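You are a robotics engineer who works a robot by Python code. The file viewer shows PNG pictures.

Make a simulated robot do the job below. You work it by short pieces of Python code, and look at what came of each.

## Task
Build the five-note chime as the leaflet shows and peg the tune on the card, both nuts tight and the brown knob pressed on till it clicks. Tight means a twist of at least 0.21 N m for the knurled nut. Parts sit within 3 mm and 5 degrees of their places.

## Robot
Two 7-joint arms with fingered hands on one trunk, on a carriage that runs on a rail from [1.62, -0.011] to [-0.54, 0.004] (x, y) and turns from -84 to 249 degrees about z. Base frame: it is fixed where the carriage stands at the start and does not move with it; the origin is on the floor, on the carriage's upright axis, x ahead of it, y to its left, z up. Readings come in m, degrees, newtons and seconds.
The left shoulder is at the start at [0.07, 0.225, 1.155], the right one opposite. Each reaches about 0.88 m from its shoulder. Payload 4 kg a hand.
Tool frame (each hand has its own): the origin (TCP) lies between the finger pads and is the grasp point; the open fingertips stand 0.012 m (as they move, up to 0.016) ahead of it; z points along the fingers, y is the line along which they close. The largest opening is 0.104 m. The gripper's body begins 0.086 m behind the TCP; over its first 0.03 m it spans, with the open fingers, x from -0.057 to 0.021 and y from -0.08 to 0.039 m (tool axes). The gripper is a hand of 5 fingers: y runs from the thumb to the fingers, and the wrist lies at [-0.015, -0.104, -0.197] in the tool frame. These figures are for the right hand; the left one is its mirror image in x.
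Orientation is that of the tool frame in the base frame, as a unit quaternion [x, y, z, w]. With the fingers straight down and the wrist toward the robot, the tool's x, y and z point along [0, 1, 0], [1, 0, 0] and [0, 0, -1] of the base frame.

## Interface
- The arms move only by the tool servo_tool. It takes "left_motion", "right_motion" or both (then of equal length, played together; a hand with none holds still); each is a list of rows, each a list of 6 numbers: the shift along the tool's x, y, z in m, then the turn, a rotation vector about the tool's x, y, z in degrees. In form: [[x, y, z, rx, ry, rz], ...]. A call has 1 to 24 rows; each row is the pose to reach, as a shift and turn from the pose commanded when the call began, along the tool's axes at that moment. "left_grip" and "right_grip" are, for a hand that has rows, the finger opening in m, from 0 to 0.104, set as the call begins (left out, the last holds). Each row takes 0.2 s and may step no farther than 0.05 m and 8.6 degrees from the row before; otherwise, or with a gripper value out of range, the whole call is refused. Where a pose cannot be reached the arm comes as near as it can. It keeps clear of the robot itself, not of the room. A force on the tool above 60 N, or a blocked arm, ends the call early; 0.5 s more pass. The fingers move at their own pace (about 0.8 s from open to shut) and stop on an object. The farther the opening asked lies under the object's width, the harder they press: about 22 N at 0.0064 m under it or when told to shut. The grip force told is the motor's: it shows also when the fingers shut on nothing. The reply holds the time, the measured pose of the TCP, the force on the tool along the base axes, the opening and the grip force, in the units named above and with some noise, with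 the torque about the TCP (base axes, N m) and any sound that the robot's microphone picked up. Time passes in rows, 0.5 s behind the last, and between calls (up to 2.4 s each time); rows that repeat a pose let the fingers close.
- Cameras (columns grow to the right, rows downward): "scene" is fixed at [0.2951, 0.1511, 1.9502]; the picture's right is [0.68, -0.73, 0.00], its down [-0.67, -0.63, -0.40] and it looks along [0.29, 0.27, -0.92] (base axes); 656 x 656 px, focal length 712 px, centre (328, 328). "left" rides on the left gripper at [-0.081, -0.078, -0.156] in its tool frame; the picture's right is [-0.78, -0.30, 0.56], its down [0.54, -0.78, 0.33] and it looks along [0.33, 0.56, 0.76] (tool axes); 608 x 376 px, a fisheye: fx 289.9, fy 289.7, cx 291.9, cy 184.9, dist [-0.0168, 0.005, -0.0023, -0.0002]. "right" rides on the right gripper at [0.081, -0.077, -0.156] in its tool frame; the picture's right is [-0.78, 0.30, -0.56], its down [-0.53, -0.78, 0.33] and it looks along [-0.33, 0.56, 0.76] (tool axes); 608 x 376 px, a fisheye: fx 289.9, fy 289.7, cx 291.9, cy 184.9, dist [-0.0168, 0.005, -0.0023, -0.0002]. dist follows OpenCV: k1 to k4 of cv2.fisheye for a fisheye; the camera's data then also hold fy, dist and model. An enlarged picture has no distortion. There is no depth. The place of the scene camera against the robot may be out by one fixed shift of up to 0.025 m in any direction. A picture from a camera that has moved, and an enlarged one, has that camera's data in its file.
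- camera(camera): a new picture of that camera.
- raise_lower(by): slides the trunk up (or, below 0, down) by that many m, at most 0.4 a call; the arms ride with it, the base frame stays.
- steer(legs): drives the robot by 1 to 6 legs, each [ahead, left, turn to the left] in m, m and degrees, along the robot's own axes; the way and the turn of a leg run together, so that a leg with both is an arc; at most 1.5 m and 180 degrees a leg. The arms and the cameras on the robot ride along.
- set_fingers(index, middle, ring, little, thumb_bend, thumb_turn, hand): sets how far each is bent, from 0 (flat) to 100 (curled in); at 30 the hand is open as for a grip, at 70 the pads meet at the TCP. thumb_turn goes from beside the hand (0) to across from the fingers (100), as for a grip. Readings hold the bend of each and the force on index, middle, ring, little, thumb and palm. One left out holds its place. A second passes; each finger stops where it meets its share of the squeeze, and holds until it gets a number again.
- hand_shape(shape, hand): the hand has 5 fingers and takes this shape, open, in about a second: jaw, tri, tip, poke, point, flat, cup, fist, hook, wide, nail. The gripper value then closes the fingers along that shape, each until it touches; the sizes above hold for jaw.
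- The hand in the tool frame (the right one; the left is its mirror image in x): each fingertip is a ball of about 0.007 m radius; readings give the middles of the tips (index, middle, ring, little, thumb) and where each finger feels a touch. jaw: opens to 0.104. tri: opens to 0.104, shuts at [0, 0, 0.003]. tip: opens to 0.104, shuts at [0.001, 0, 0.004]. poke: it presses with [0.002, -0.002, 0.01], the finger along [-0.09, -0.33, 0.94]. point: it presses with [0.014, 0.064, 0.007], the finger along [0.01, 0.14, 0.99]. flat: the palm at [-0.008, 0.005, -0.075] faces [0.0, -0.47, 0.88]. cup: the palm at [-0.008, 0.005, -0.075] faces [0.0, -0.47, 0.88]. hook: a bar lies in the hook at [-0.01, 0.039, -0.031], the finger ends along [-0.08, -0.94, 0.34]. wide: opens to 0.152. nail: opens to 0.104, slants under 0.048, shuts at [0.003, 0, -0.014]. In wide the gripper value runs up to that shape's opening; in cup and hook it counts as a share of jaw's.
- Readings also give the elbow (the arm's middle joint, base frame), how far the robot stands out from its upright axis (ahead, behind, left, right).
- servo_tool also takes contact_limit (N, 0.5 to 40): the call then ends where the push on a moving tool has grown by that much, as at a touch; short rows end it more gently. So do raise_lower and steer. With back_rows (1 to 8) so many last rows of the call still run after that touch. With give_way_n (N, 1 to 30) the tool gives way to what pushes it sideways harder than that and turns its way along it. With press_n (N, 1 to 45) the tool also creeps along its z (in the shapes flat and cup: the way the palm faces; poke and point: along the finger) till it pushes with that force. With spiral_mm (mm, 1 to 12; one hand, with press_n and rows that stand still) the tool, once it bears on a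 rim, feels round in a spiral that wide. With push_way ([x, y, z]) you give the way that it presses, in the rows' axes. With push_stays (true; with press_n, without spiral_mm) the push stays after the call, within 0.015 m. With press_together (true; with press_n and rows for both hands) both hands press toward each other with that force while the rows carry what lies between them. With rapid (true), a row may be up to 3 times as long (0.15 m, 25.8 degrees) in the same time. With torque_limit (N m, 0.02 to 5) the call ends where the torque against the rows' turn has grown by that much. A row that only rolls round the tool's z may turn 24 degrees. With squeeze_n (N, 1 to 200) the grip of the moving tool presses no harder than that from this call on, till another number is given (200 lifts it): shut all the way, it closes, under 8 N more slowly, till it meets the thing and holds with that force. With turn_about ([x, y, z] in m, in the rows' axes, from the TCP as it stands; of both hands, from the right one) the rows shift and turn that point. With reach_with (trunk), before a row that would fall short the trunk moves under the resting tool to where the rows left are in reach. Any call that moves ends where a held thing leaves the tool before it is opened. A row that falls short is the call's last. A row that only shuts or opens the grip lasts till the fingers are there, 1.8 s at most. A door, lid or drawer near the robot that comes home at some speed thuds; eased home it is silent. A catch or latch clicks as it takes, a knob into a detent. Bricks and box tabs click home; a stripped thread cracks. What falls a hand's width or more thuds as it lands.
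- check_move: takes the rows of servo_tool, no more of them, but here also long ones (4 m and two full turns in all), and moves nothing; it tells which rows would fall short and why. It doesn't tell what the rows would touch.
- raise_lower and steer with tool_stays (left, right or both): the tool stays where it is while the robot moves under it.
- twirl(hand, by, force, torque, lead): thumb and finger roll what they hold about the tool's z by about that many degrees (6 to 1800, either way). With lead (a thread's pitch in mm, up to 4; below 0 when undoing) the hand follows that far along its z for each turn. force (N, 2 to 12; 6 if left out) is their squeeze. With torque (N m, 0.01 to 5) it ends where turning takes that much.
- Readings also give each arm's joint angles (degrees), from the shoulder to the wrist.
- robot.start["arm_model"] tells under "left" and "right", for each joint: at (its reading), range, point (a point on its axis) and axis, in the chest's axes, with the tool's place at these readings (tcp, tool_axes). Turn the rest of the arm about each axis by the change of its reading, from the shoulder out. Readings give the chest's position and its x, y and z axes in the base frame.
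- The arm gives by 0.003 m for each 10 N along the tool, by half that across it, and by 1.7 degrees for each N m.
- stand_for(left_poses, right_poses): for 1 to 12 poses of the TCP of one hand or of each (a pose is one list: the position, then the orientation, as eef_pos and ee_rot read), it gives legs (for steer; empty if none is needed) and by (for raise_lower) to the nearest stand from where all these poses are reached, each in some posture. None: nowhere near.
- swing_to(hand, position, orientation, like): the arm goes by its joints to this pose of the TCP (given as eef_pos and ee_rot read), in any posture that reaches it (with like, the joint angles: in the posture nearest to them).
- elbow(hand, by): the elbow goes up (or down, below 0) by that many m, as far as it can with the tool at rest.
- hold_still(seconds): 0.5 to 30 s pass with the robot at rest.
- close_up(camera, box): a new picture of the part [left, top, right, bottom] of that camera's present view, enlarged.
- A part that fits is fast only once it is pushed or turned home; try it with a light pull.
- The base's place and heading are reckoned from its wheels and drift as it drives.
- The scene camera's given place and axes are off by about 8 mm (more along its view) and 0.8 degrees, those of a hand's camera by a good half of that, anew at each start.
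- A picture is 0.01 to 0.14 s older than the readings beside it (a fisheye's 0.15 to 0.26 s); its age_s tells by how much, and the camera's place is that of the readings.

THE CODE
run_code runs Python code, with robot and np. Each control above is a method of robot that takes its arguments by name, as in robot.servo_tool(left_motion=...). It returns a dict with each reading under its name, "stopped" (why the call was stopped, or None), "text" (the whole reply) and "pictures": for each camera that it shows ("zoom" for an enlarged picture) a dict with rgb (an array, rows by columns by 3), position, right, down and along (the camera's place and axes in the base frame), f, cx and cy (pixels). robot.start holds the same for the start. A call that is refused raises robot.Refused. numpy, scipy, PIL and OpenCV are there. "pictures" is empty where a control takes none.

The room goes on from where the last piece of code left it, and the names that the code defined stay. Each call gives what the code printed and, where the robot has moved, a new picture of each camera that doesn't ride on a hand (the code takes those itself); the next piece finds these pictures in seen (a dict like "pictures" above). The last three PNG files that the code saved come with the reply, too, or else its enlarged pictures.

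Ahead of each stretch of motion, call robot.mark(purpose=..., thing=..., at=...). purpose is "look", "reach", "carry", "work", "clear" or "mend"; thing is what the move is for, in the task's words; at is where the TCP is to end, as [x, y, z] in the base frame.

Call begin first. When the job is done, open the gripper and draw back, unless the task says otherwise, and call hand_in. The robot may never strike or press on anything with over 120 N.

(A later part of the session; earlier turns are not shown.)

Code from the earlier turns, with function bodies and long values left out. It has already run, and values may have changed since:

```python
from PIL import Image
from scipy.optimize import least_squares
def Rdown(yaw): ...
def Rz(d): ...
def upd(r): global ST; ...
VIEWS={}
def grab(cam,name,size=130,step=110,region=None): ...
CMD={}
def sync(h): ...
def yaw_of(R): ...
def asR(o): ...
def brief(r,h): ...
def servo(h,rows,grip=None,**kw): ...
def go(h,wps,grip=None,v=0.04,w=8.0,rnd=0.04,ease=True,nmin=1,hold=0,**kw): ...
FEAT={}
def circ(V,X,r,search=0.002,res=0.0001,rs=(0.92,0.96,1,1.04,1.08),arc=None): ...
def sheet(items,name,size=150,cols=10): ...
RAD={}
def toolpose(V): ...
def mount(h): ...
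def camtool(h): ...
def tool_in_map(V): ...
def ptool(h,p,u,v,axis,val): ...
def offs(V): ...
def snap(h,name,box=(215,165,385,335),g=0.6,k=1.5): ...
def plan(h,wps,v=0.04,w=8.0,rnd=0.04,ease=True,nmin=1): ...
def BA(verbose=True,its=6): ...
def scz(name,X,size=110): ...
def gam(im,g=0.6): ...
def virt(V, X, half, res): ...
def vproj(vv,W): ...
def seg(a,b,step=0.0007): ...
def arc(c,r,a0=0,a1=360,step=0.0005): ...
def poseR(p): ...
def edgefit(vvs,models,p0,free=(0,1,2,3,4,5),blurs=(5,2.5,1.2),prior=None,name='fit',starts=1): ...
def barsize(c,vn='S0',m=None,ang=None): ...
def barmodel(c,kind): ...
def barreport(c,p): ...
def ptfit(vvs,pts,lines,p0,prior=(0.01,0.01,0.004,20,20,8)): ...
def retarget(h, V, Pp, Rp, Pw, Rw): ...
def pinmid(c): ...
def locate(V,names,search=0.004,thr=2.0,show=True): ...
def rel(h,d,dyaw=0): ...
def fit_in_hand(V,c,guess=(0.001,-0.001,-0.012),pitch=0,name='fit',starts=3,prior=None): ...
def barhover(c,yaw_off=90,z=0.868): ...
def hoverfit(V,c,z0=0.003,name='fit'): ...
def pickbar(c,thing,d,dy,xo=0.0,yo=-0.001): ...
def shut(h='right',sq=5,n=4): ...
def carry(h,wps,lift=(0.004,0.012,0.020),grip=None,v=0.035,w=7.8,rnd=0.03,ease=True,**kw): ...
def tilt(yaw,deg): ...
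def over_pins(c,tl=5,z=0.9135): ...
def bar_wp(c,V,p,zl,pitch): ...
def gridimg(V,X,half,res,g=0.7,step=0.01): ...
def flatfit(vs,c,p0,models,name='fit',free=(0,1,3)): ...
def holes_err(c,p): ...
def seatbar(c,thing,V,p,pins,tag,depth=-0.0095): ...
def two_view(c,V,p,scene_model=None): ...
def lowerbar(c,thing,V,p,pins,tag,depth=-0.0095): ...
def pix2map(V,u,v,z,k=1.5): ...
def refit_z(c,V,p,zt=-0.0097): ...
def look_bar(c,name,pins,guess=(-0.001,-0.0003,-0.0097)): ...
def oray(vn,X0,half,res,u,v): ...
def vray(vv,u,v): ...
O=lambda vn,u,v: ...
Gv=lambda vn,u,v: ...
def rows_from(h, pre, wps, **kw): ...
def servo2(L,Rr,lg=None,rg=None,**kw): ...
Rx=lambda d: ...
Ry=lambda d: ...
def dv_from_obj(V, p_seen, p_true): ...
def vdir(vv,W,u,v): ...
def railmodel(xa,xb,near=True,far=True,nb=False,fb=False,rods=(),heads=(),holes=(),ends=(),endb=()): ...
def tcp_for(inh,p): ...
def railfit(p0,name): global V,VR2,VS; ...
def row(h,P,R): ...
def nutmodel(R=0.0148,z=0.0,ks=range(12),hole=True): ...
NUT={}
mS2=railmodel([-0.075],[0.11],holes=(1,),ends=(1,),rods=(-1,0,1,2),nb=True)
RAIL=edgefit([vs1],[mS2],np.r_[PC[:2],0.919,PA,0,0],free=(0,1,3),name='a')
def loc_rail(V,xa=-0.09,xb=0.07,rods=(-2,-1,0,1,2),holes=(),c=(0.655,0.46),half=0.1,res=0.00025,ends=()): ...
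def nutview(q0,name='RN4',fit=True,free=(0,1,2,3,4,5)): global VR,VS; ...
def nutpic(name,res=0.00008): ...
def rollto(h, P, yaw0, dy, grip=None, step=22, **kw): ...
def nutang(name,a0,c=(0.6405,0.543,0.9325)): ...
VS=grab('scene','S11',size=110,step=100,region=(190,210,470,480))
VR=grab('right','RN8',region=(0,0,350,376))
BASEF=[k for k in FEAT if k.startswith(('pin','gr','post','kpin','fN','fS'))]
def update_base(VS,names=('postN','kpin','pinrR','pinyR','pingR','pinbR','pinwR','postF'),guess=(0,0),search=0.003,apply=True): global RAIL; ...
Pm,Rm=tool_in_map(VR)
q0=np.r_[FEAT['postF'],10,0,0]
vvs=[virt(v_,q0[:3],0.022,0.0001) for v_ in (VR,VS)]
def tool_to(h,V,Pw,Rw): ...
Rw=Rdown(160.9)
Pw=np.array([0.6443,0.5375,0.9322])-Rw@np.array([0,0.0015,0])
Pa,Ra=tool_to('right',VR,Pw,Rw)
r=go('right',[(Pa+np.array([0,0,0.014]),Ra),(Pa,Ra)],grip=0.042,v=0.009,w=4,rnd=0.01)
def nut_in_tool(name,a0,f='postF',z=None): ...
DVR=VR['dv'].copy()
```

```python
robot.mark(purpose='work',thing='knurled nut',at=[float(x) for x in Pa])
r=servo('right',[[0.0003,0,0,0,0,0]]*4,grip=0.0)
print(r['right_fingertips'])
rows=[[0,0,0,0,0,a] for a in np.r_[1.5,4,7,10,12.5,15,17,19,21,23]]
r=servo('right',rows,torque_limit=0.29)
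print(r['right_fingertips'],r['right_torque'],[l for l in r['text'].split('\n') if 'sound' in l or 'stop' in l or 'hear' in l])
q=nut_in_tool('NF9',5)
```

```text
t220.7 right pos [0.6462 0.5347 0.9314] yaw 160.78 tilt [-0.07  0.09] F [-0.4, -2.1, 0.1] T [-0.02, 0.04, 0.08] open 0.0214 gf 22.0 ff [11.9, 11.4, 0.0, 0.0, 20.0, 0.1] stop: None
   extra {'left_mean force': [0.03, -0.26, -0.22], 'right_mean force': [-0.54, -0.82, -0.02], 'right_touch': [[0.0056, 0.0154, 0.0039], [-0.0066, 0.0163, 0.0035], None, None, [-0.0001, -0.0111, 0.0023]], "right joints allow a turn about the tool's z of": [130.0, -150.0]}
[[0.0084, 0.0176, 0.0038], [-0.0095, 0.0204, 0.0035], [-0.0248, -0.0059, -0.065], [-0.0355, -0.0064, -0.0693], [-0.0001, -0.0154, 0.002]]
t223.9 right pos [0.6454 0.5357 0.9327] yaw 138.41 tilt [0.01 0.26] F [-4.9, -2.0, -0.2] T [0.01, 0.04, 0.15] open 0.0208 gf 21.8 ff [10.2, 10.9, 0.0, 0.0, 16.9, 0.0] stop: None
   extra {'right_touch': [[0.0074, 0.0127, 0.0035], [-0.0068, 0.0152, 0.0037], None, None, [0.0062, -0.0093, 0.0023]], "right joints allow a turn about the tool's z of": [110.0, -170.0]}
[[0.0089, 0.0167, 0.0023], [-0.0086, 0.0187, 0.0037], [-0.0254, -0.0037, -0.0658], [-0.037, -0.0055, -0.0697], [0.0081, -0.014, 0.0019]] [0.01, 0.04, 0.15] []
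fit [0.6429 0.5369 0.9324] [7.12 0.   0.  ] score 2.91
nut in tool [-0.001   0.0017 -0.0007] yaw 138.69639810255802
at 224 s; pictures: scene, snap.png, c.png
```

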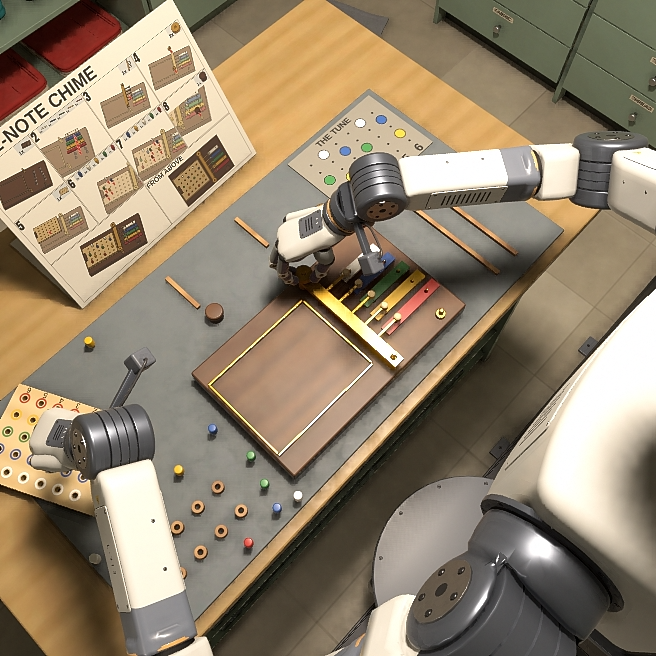

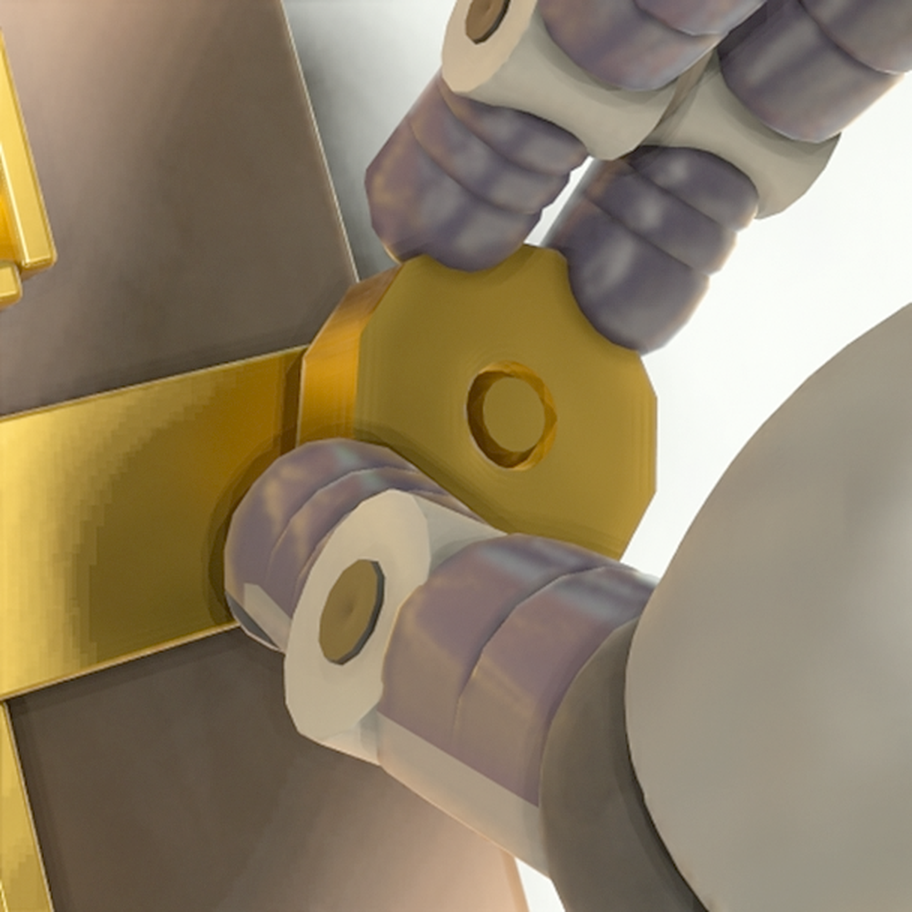

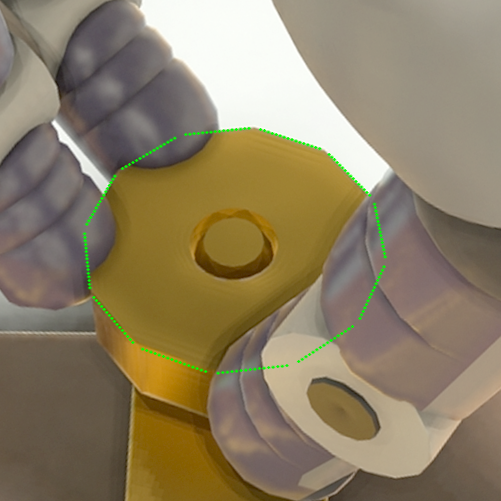

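```python
robot.mark(purpose='clear',thing='knurled nut',at=[0.65,0.54,0.965])
P0,R0=CMD['right']
rows=[np.zeros(6),np.zeros(6)]+rows_from('right',(0.003,0.012,0.026),[((0.69,0.565,0.972),142),((0.7755,0.6212,0.945),150),((0.7755,0.6212,0.915),150)],v=0.035,w=6,rnd=0.03)
r=servo('right',rows,grip=0.05)
robot.mark(purpose='reach',thing='knurled nut',at=[0.776,0.622,0.873])
r=upd(robot.hand_shape(shape='tip',hand='right'))
VS=grab('scene','S12',size=110,step=100,region=(270,160,470,380)); VS['dv']=VIEWS['S6']['dv']
VR=grab('right','RA1',region=(100,100,400,376))
update_base(VS,apply=False)
p_=VR['full']; im=Image.fromarray(gam(p_['rgb'])); im=im.resize((im.width*2,im.height*2),Image.LANCZOS); im.save('right.png')
```

```text
t228.8 right pos [0.7767 0.6181 0.9169] yaw 150.26 tilt [ 0.16 -0.04] F [0.3, 0.0, -0.2] T [-0.02, 0.03, -0.05] open 0.0505 gf 0.1 ff [0.0, 0.0, 0.0, 0.0, 0.0, 0.0] stop: None
   extra {"right joints allow a turn about the tool's z of": [190.0, -60.0]}
S12 6 tiles 7.9s [0.2951 0.1511 1.9502]
RA1 9 tiles 14.4s [0.8046 0.5105 1.0727]
base moved [ 0.04 -0.01  0.  ] res [ 0.04  0.05  0.05 -0.01 -0.1   0.01  0.02 -0.03 -0.12 -0.04 -0.02  0.04  0.    0.1   0.13 -0.12]
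at 230 s; pictures: scene, sh.png, right.png
```

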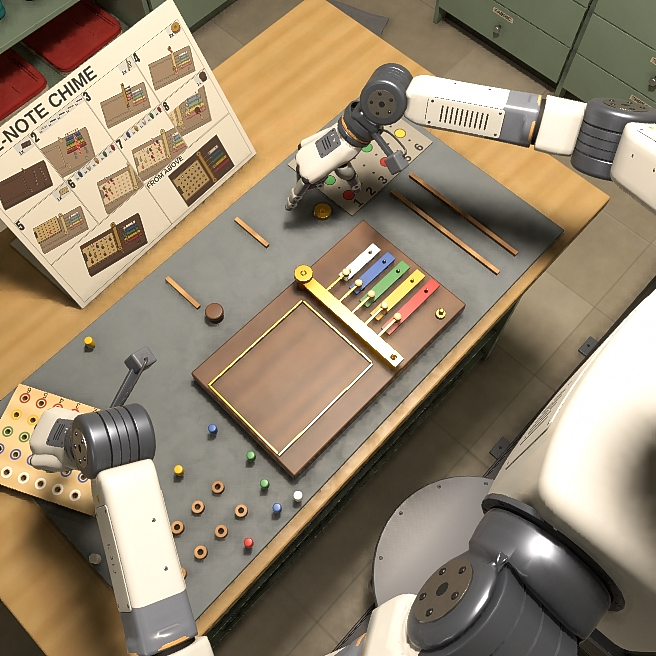

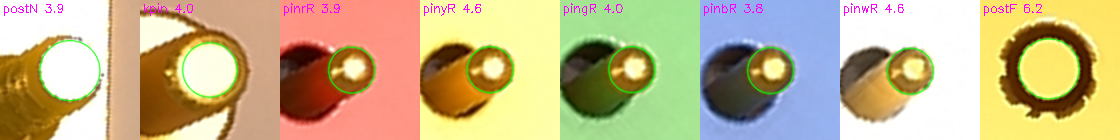

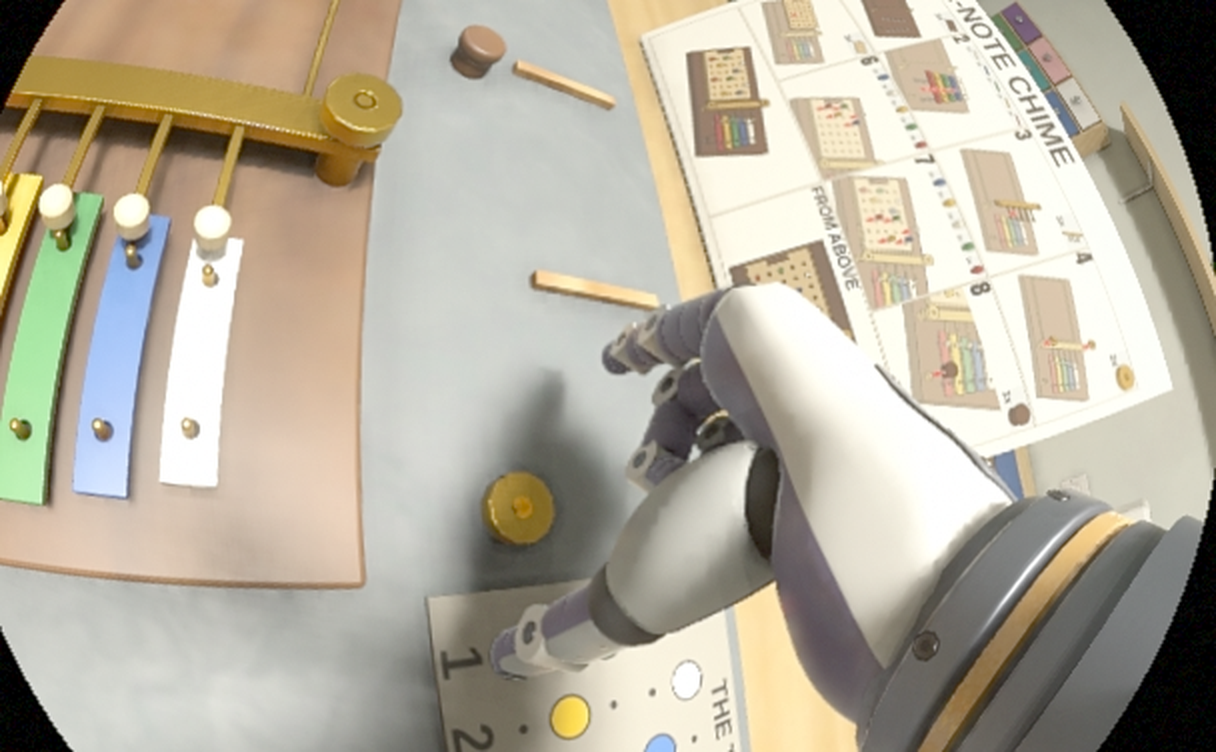

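```python
z=robot.close_up(camera='right',box=[150,25,220,95])['pictures']['zoom']; Image.fromarray(gam(z['rgb'])).save('a.png')
VR=grab('right','RA1',region=(0,100,400,376))
locate(VR,['pinwR','pinbR','pingR','pinwL','c00','c01','c13','c12','c14','c10'],show=False,thr=2.8)
vvs=[virt(v_,NUT['nutA'][:3]-np.array([0,0,0.004]),0.022,0.00012) for v_ in (VR,VS)]
qA=edgefit(vvs,[nutmodel(0.0151,hole=False)]*2,NUT['nutA'],free=(0,1,2,3),blurs=(5,2.5,1.2),name='c')
Pm,Rm=tool_in_map(VR); print(Pm,CMD['right'][0])
q=edgefit([virt(VS,FEAT['postF'],0.022,0.00012)],[nutmodel(0.0151,hole=False)],np.r_[FEAT['postF'],7,0,0],free=(0,1,3),name='d')
```

```text
RA1 12 tiles 20.3s [0.8046 0.5105 1.0727]
locate {'pinwR': 0.02, 'pinbR': 0.05, 'pingR': 0.04, 'pinwL': 0.01, 'c13': 0.01, 'c12': 0.02, 'c14': 0.03, 'c10': 0.01} dv [-2.4  0.4 -1.6] [-0.02  0.09  0.05]
fit [0.7765 0.6224 0.8743] [29.97  0.    0.  ] score 5.48
[0.7762 0.6204 0.9164] [0.7755 0.6212 0.915 ]
fit [0.6444 0.5378 0.9322] [6.87 0.   0.  ] score 7.05
at 233 s; pictures: a.png, c.png, d.png
```

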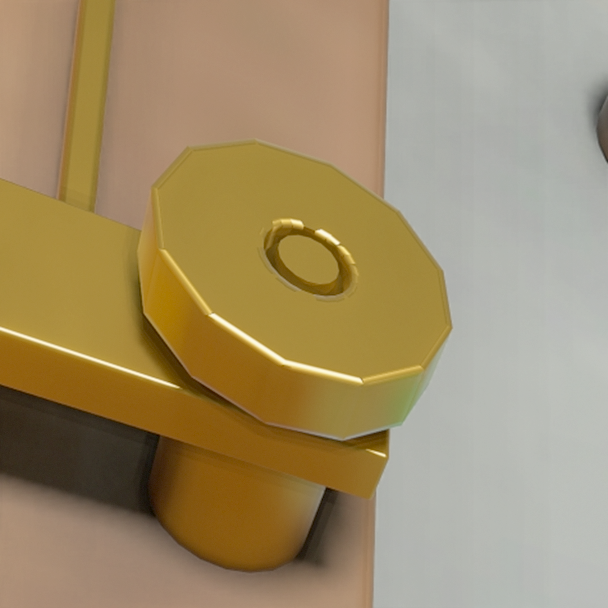

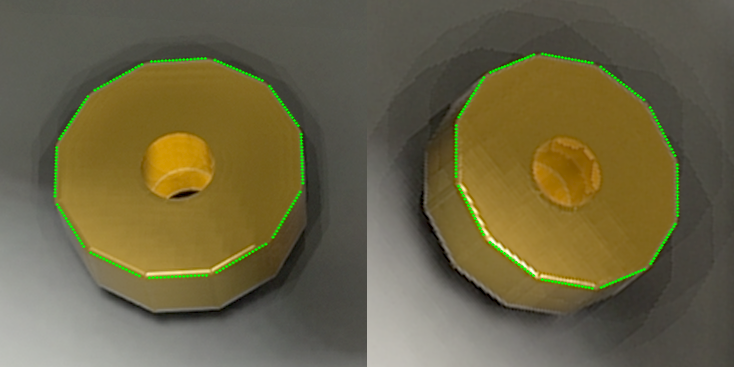

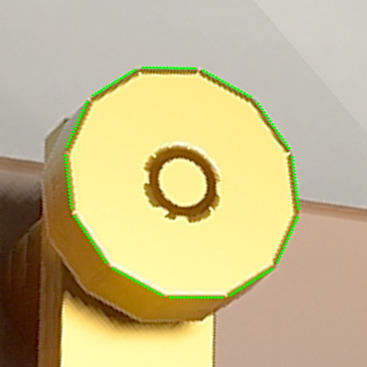

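```python
Rw=Rdown(150); Pw=qA[:3]-Rw@np.array([0.0004,-0.0005,-0.0013])
Pa,Ra=tool_to('right',VR,Pw,Rw); print(Pa)
r=go('right',[(Pa,Ra)],grip=0.042,v=0.012,w=4,squeeze_n=10)
print(r['right_fingertips'])
v_=snap('right','NA1',[235,195,335,295]); v_['dv']=VR['dv']; Pm,Rm=tool_in_map(v_)
q=edgefit([virt(v_,qA[:3]-[0,0,0.002],0.025,0.0001)],[nutmodel(0.0151,hole=False)],qA,free=(0,1,2,3),blurs=(10,5,2,1.2),starts=4,name='c')
print('nut in tool',Rm.T@(q[:3]-Pm),'yaw',yaw_of(Rm))
tgt=np.r_[FEAT['postN'][:2],0.95]
for yw in (150,170):
    rr=robot.check_move(right_motion=[[float(x) for x in r_] for r_ in plan('right',[((0.76,0.59,0.96),150),(tgt+[0.02,0.04,0.02],yw),(tgt,yw)])[0]]); print(rr['text'])
```

```text
[0.7755 0.6236 0.8716]
t236.5 right pos [0.7745 0.6211 0.8739] yaw 149.59 tilt [-0.04 -0.16] F [-0.3, 0.2, -0.3] T [0.03, 0.02, 0.03] open 0.0417 gf 0.0 ff [0.1, 0.1, 0.1, 0.1, 0.1, 0.1] stop: None
   extra {"right joints allow a turn about the tool's z of": [170.0, -50.0]}
[[0.0002, 0.0271, 0.0038], [-0.0088, -0.0035, -0.0466], [-0.0255, -0.0071, -0.0547], [-0.0373, -0.0076, -0.062], [0.0003, -0.0289, 0.0029]]
fit [0.7753 0.6235 0.8719] [29.86  0.    0.  ] score 5.41
nut in tool [-0.0005 -0.0004 -0.0006] yaw 149.87554911334877
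every row is in reach
right fingertips at the last pose, as now bent (base frame): [[0.618, 0.354, 0.946], [0.649, 0.346, 0.997], [0.66, 0.358, 1.005], [0.666, 0.368, 1.012], [0.666, 0.326, 0.947]]
every row is in reach
right fingertips at the last pose, as now bent (base frame): [[0.614, 0.345, 0.946], [0.647, 0.348, 0.997], [0.652, 0.364, 1.005], [0.655, 0.375, 1.012], [0.67, 0.335, 0.947]]
at 237 s; pictures: scene, snap.png, c.png
```

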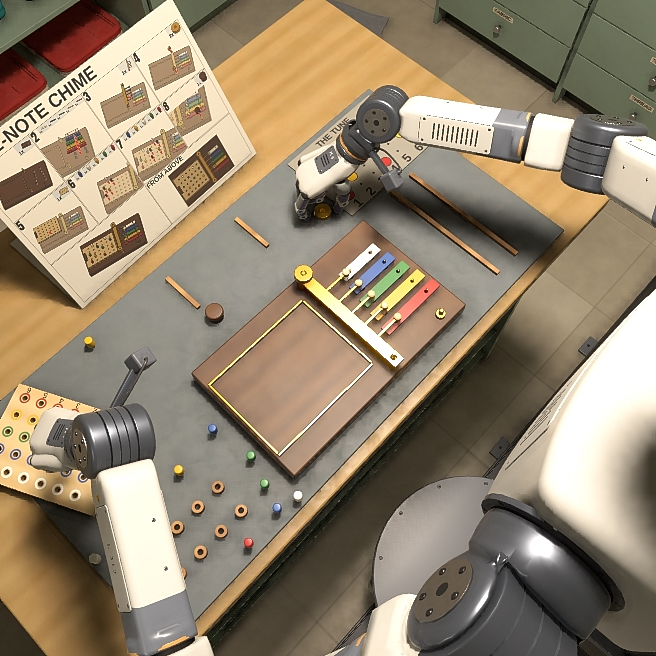

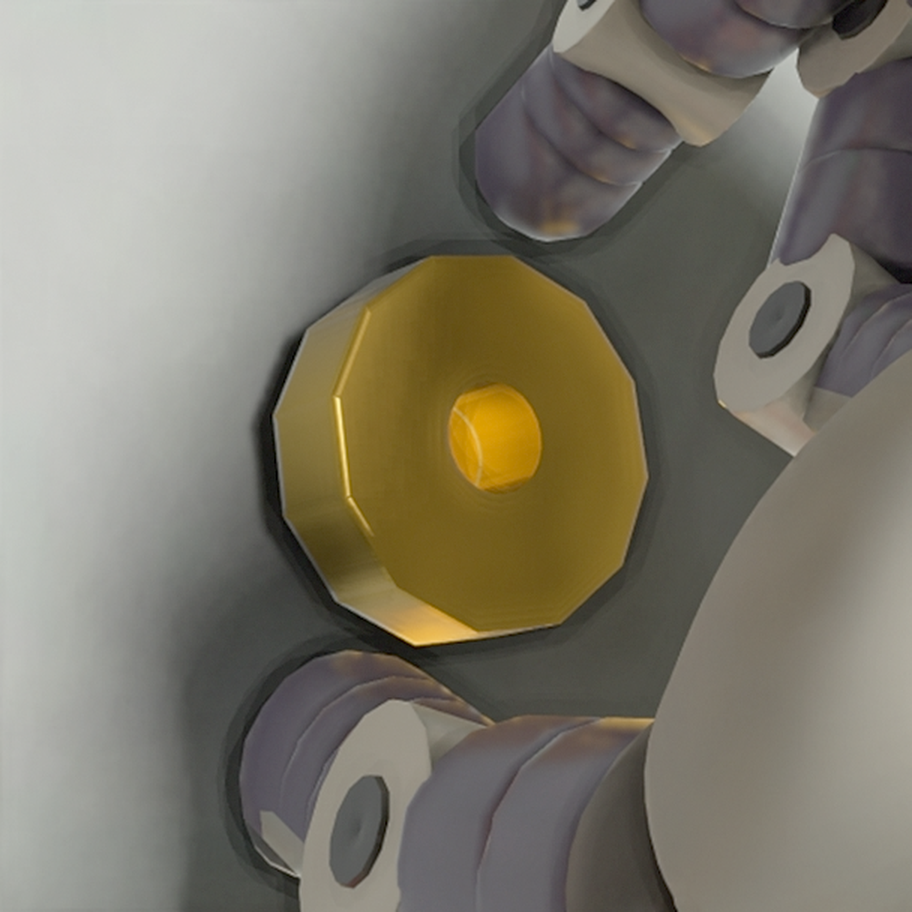

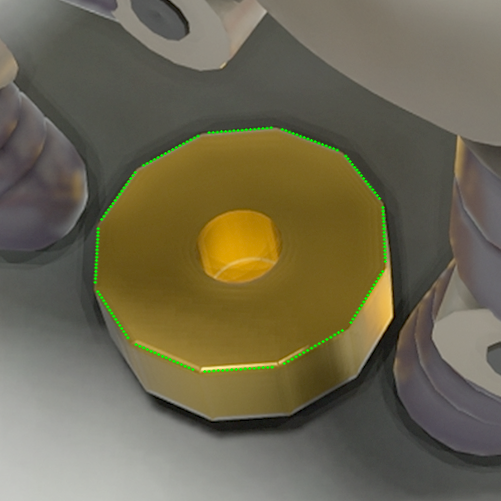

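```python
r=servo('right',[[-0.0005,0,0,0,0,0]]*3,grip=0.02,squeeze_n=12)
tgt=np.r_[FEAT['postN'][:2]+[-0.0003,-0.0003],0.9505]
robot.mark(purpose='carry',thing='knurled nut',at=[float(x) for x in tgt])
r=carry('right',[((0.765,0.60,0.962),150),(tgt+np.array([0.014,0.03,0.02]),150),(tgt,150)],lift=(0.004,0.012,0.024),v=0.04)
VR=grab('right','RA2',region=(110,60,400,376))
VS=grab('scene','S13',size=110,step=100,region=(340,290,450,400)); VS['dv']=VIEWS['S6']['dv']
p_=VR['full']; im=Image.fromarray(gam(p_['rgb'])); im=im.resize((im.width*2,im.height*2),Image.LANCZOS); im.save('right.png')
X=FEAT['postN']+np.array([0,0,0.008])
Image.fromarray(np.hstack([gam(virt(v_,X,0.035,0.00012)['img']) for v_ in (VR,VS)])).save('n.png')
```

```text
t238.5 right pos [0.7755 0.6221 0.8715] yaw 149.59 tilt [ 0.16 -0.04] F [0.5, 0.2, -1.1] T [0.02, 0.01, -0.02] open 0.0235 gf 12.3 ff [10.9, 0.0, 0.1, 0.0, 10.9, 0.0] stop: None
   extra {'left_mean force': [-0.1, -0.23, -0.08], 'right_mean force': [0.06, 0.01, -0.19], 'right_touch': [[-0.0001, 0.0139, 0.0042], None, None, None, [0.0011, -0.0128, 0.0026]], "right joints allow a turn about the tool's z of": [170.0, -50.0]}
t242.1 right pos [0.6397 0.3414 0.9504] yaw 150.10 tilt [0.04 0.16] F [0.1, -0.1, -1.8] T [-0.02, -0.03, -0.01] open 0.0229 gf 10.2 ff [9.4, 0.1, 0.0, 0.1, 9.4, 0.0] stop: None
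   extra {'right_touch': [[-0.0004, 0.0146, 0.0037], None, None, None, [0.0002, -0.0144, 0.0026]], "right joints allow a turn about the tool's z of": [110.0, -230.0]}
RA2 9 tiles 15.3s [0.6671 0.2306 1.1053]
S13 1 tiles 2.7s [0.2951 0.1511 1.9502]
at 242 s; pictures: scene, right.png, n.png
```

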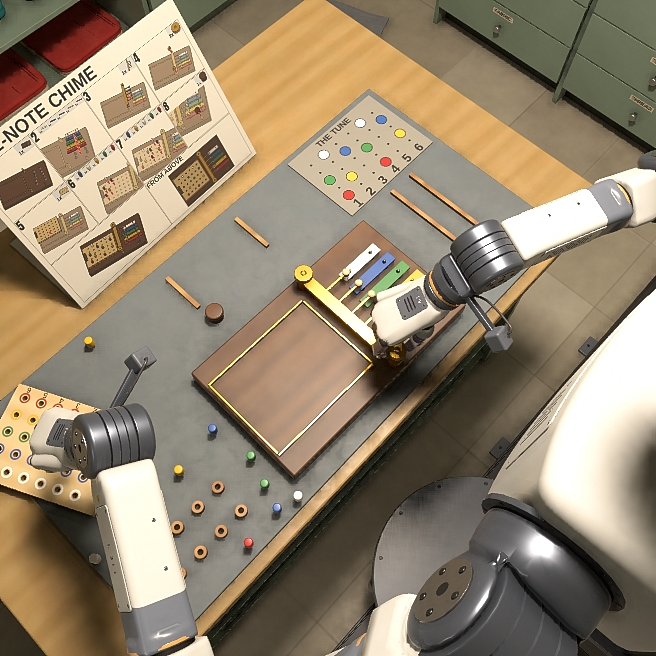

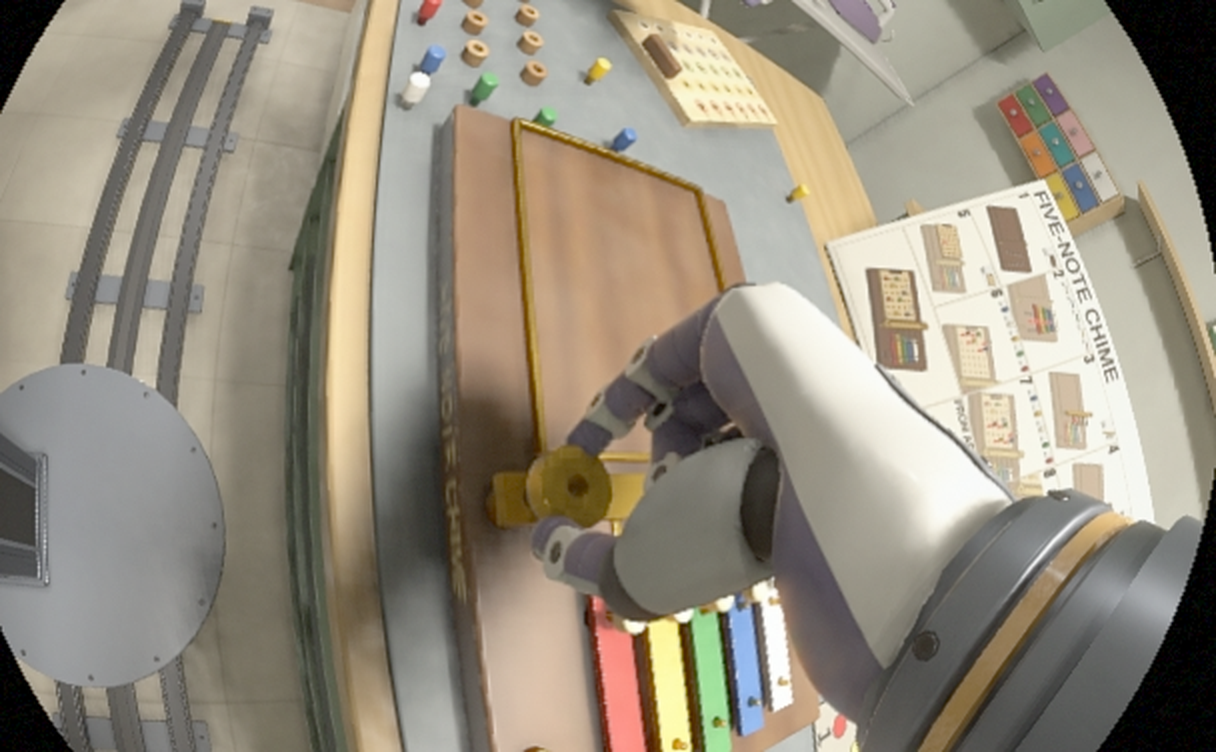

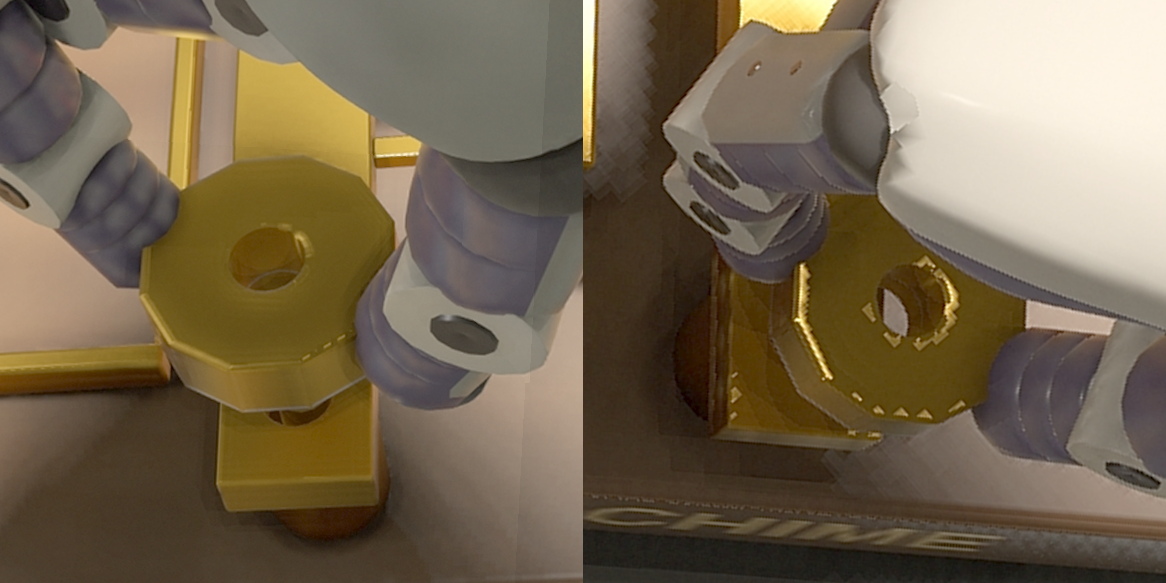

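```python
VR['dv']=np.array([-0.001,0,-0.0005,0,0,0.001])
vv=virt(VR,[0.6405,0.345,0.919],0.05,0.00015)
m=np.vstack([railmodel([0.096],[0.11],ends=(1,),endb=(1,)),railmodel([0.022],[0.048],far=False)])
q=edgefit([vv],[m],RAIL,free=(0,1),blurs=(8,4,2,1.2),name='b',starts=3)
dv_from_obj(VR,q,RAIL)
Pm,Rm=tool_in_map(VR); print(Pm,CMD['right'][0])
q0=np.r_[Pm+Rm@np.array([0,0,-0.0012]),0,0,0]
vvs=[virt(v_,q0[:3],0.022,0.0001) for v_ in (VR,VS)]
qn=edgefit(vvs,[nutmodel(0.0151,hole=False),np.vstack([nutmodel(0.0151,ks=(5,6,7,8,9,10),hole=False),arc((0,0,0),0.0045)])],q0,free=(0,1,2,3),blurs=(8,4,2,1.2),name='c',starts=4)
print('nut bottom - stud top',np.round((qn[:3]+poseR(qn)@np.array([0,0,-0.0138])-FEAT['postN'])*1000,1), 'in tool',Rm.T@(qn[:3]-Pm))
```

```text
fit [0.6392 0.4379 0.919 ] [-91.12   0.     0.  ] score 3.24
dv [ 1.9  1.3 -0.5] [-0.   -0.    0.06]
[0.6422 0.3411 0.95  ] [0.6404 0.3426 0.9505]
fit [0.6415 0.34   0.9523] [-0.14  0.    0.  ] score 3.46
nut bottom - stud top [ 0.8 -2.8  6.4] in tool [ 0.0013  0.0001 -0.0023]
at 242 s; pictures: b.png, c.png
```

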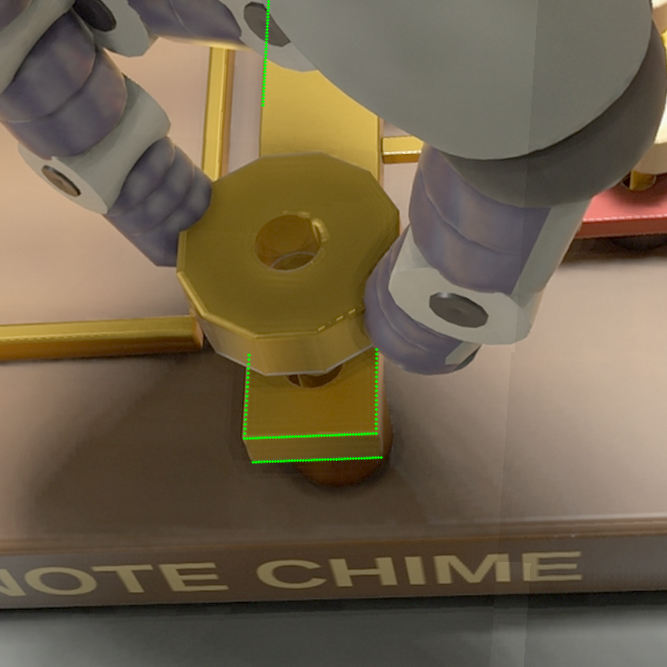

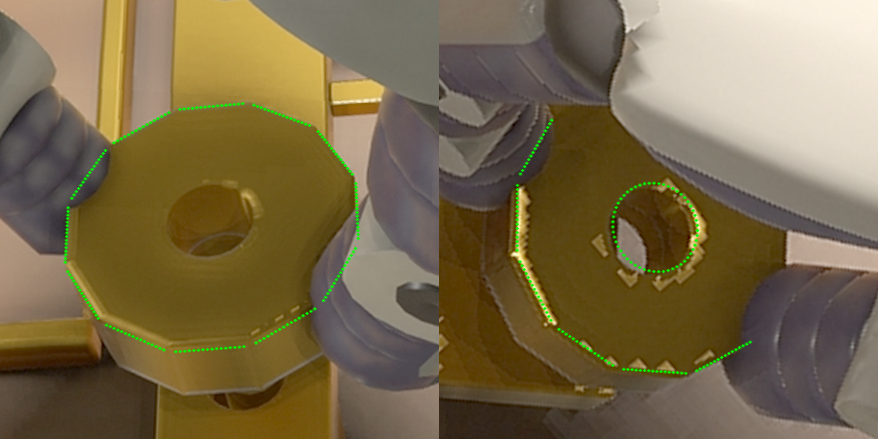

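```python
vs1=virt(VIEWS['S12'],[0.655,0.42,0.919],0.105,0.00025)
RAIL=edgefit([vs1],[mS2],RAIL,free=(0,1,3),name='a')
print('hole N - post',np.round((poseR(RAIL)@np.array([0.0977,0,0])+RAIL[:3]-FEAT['postN'])*1000,1))
vv=virt(VR,[0.6405,0.345,0.919],0.05,0.00015)
q=edgefit([vv],[m],RAIL,free=(0,1),blurs=(4,2,1.2),name='b',starts=3)
dv_from_obj(VR,q,RAIL)
Pm,Rm=tool_in_map(VR); print(Pm,CMD['right'][0])
vvs=[virt(v_,q0[:3],0.022,0.0001) for v_ in (VR,VS)]
qn=edgefit(vvs,[nutmodel(0.0151,hole=False),np.vstack([nutmodel(0.0151,ks=(0,6,7,8,9),hole=False),arc((0,0,0),0.0045)])],qn,free=(0,1,2,3),blurs=(8,4,2,1.2),name='c',starts=4)
print('nut bottom - stud top',np.round((qn[:3]+poseR(qn)@np.array([0,0,-0.0138])-FEAT['postN'])*1000,1), 'in tool',Rm.T@(qn[:3]-Pm))
```

```text
fit [0.6414 0.4394 0.919 ] [-91.26   0.     0.  ] score 7.57
hole N - post [ -1.4  -1.1 -13. ]
fit [0.6422 0.4392 0.919 ] [-91.26   0.     0.  ] score 3.23
dv [ 1.1  1.5 -0.5] [-0.   -0.    0.06]
[0.6414 0.3412 0.95  ] [0.6404 0.3426 0.9505]
fit [0.641  0.3394 0.9534] [-0.31  0.    0.  ] score 3.39
nut bottom - stud top [ 0.3 -3.5  7.6] in tool [ 0.0019 -0.0005 -0.0034]
at 242 s; pictures: a.png, b.png, c.png
```

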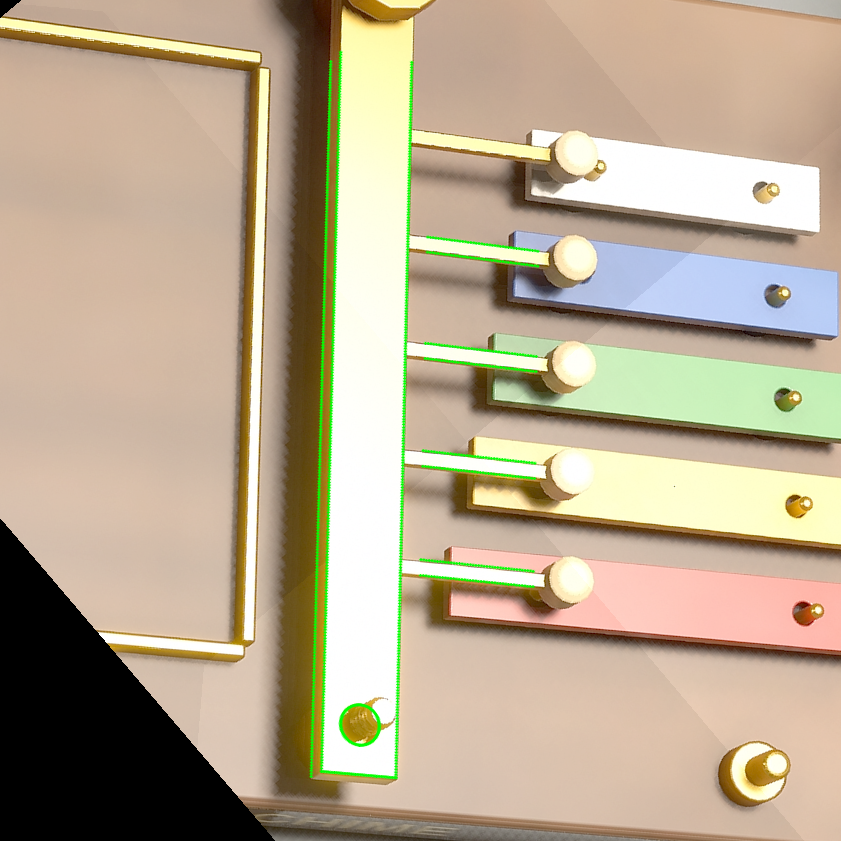

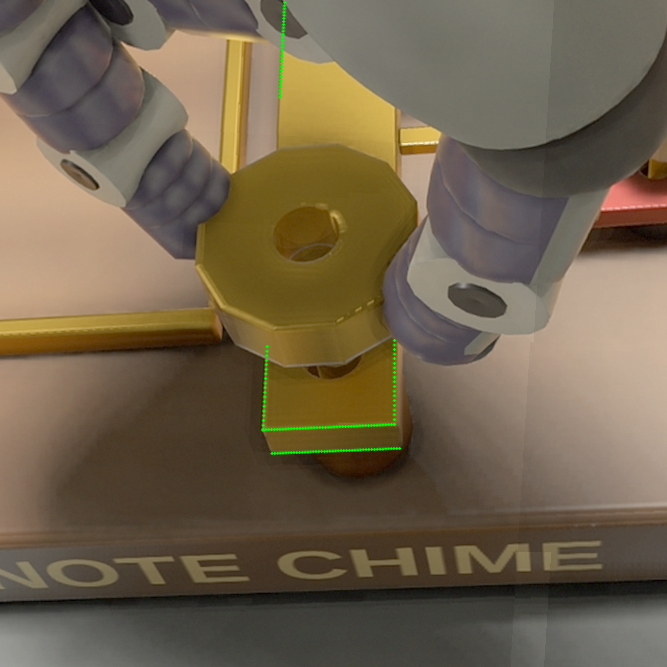

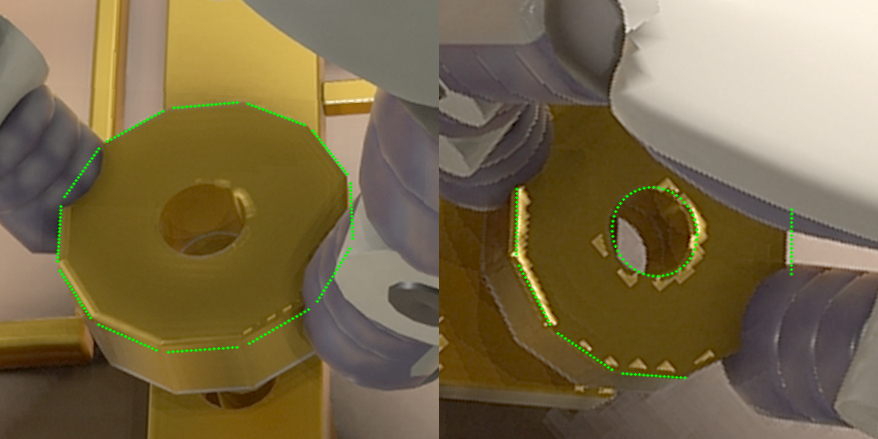

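```python
P0,R0=CMD['right']; Pa=P0+np.array([-0.0004,0.0030,0])
robot.mark(purpose='carry',thing='knurled nut',at=[float(x) for x in Pa-np.array([0,0,0.015])])
rows=[row('right',P0+(Pa-P0)*0.6-np.array([0,0,0.001]),R0)]+[row('right',Pa-np.array([0,0,z]),R0) for z in (0.0025,0.0045,0.0065,0.009,0.0115,0.0135,0.015,0.016,0.017)]
r=servo('right',rows,contact_limit=3)
imA=nutpic('NN1'); Image.fromarray(imA).save('c.png')
```

```text
t244.8 right pos [0.6399 0.3442 0.9371] yaw 150.26 tilt [0.04 0.16] F [-0.7, 0.3, 1.0] T [0.0, -0.01, -0.01] open 0.0221 gf 8.7 ff [9.5, 0.1, 0.1, 0.0, 8.4, 0.0] stop: stopped in row 10 (right hand): the force on the tool changed by as much as was asked; the commanded pose now lies on the row's line, as far along as the tool got
   extra {'right_touch': [[-0.001, 0.0145, 0.0045], None, None, None, [-0.0005, -0.0142, 0.0028]], "right joints allow a turn about the tool's z of": [110.0, -240.0], 'stopped in row 10 (right hand)': "the force on the tool changed by as much as was asked; the commanded pose now lies on the row's line, as far along as the tool got"}
at 245 s; pictures: scene, snap.png, c.png
```

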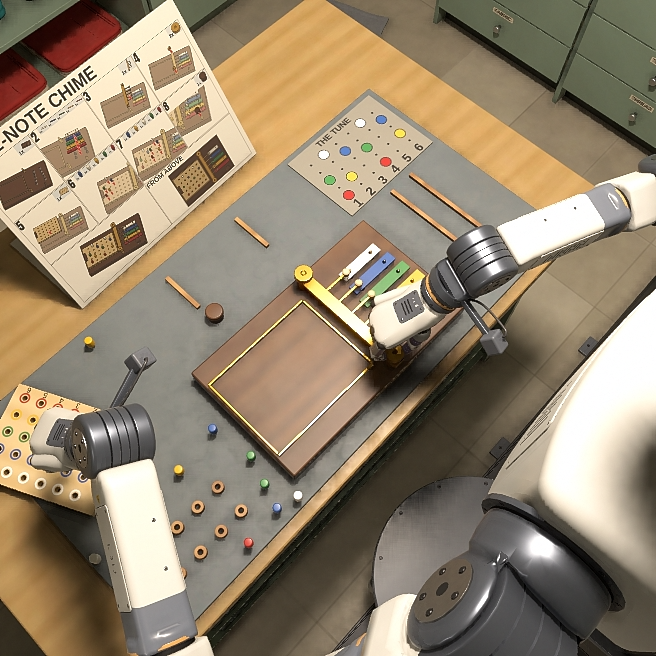

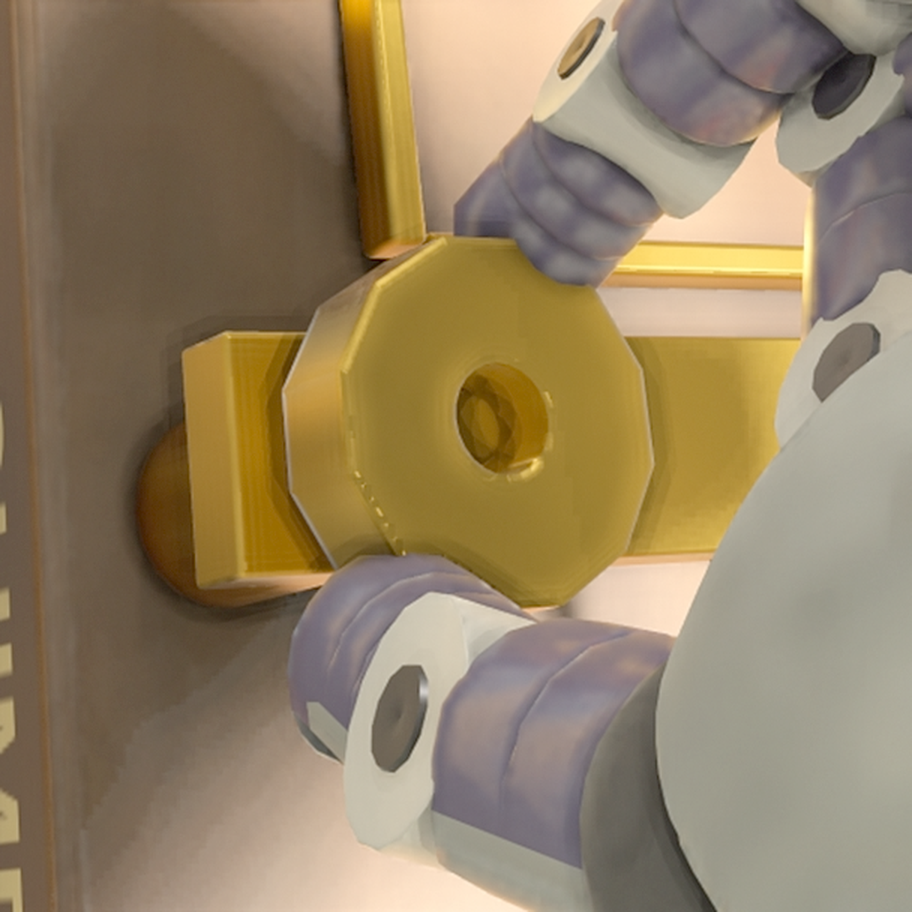

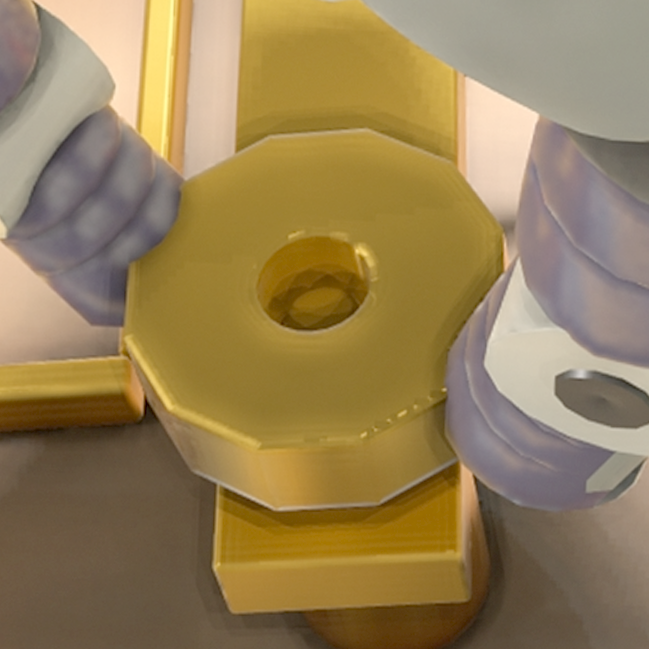

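```python
robot.mark(purpose='work',thing='knurled nut',at=[0.640,0.344,0.931])
r=servo('right',[[0,0,0,0,0,a] for a in (3,10,20,27,30)],press_n=2.5,torque_limit=0.12)
r=upd(robot.twirl(hand='right',by=1140,force=6,torque=0.08,lead=1.1)); brief(r,'right'); sync('right')
print([l for l in r['text'].split('\n') if not l.startswith(('left','right_','chest','robot','stands','trunk'))])
imB=nutpic('NN2'); Image.fromarray(np.hstack([imA,imB])).save('c.png')
```

```text
t246.4 right pos [0.639  0.3426 0.9358] yaw 119.91 tilt [ 0.39 -0.13] F [-1.1, 2.0, 2.1] T [0.05, 0.0, 0.03] open 0.0224 gf 10.4 ff [12.1, 0.0, 0.0, 0.1, 10.5, 0.1] stop: None
   extra {'right_touch': [[-0.0014, 0.0147, 0.0043], None, None, None, [0.0, -0.0132, 0.0033]], "right joints allow a turn about the tool's z of": [80.0, -270.0]}
t301.8 right pos [0.6412 0.3426 0.9302] yaw 119.91 tilt [ 0.42 -0.24] F [0.2, 0.6, -0.1] T [-0.02, 0.01, -0.03] open 0.0324 gf 0.0 ff [0.0, 0.1, 0.0, 0.0, 0.0, 0.0] stop: the twist at the wrist rose to the torque asked for
   extra {'fingers rolled': 1125.0, 'strokes': 28}
['time: 301.8', 'fingers rolled: 1125.0', 'strokes: 28', 'stopped: the twist at the wrist rose to the torque asked for']
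at 302 s; pictures: scene, snap.png, c.png
```

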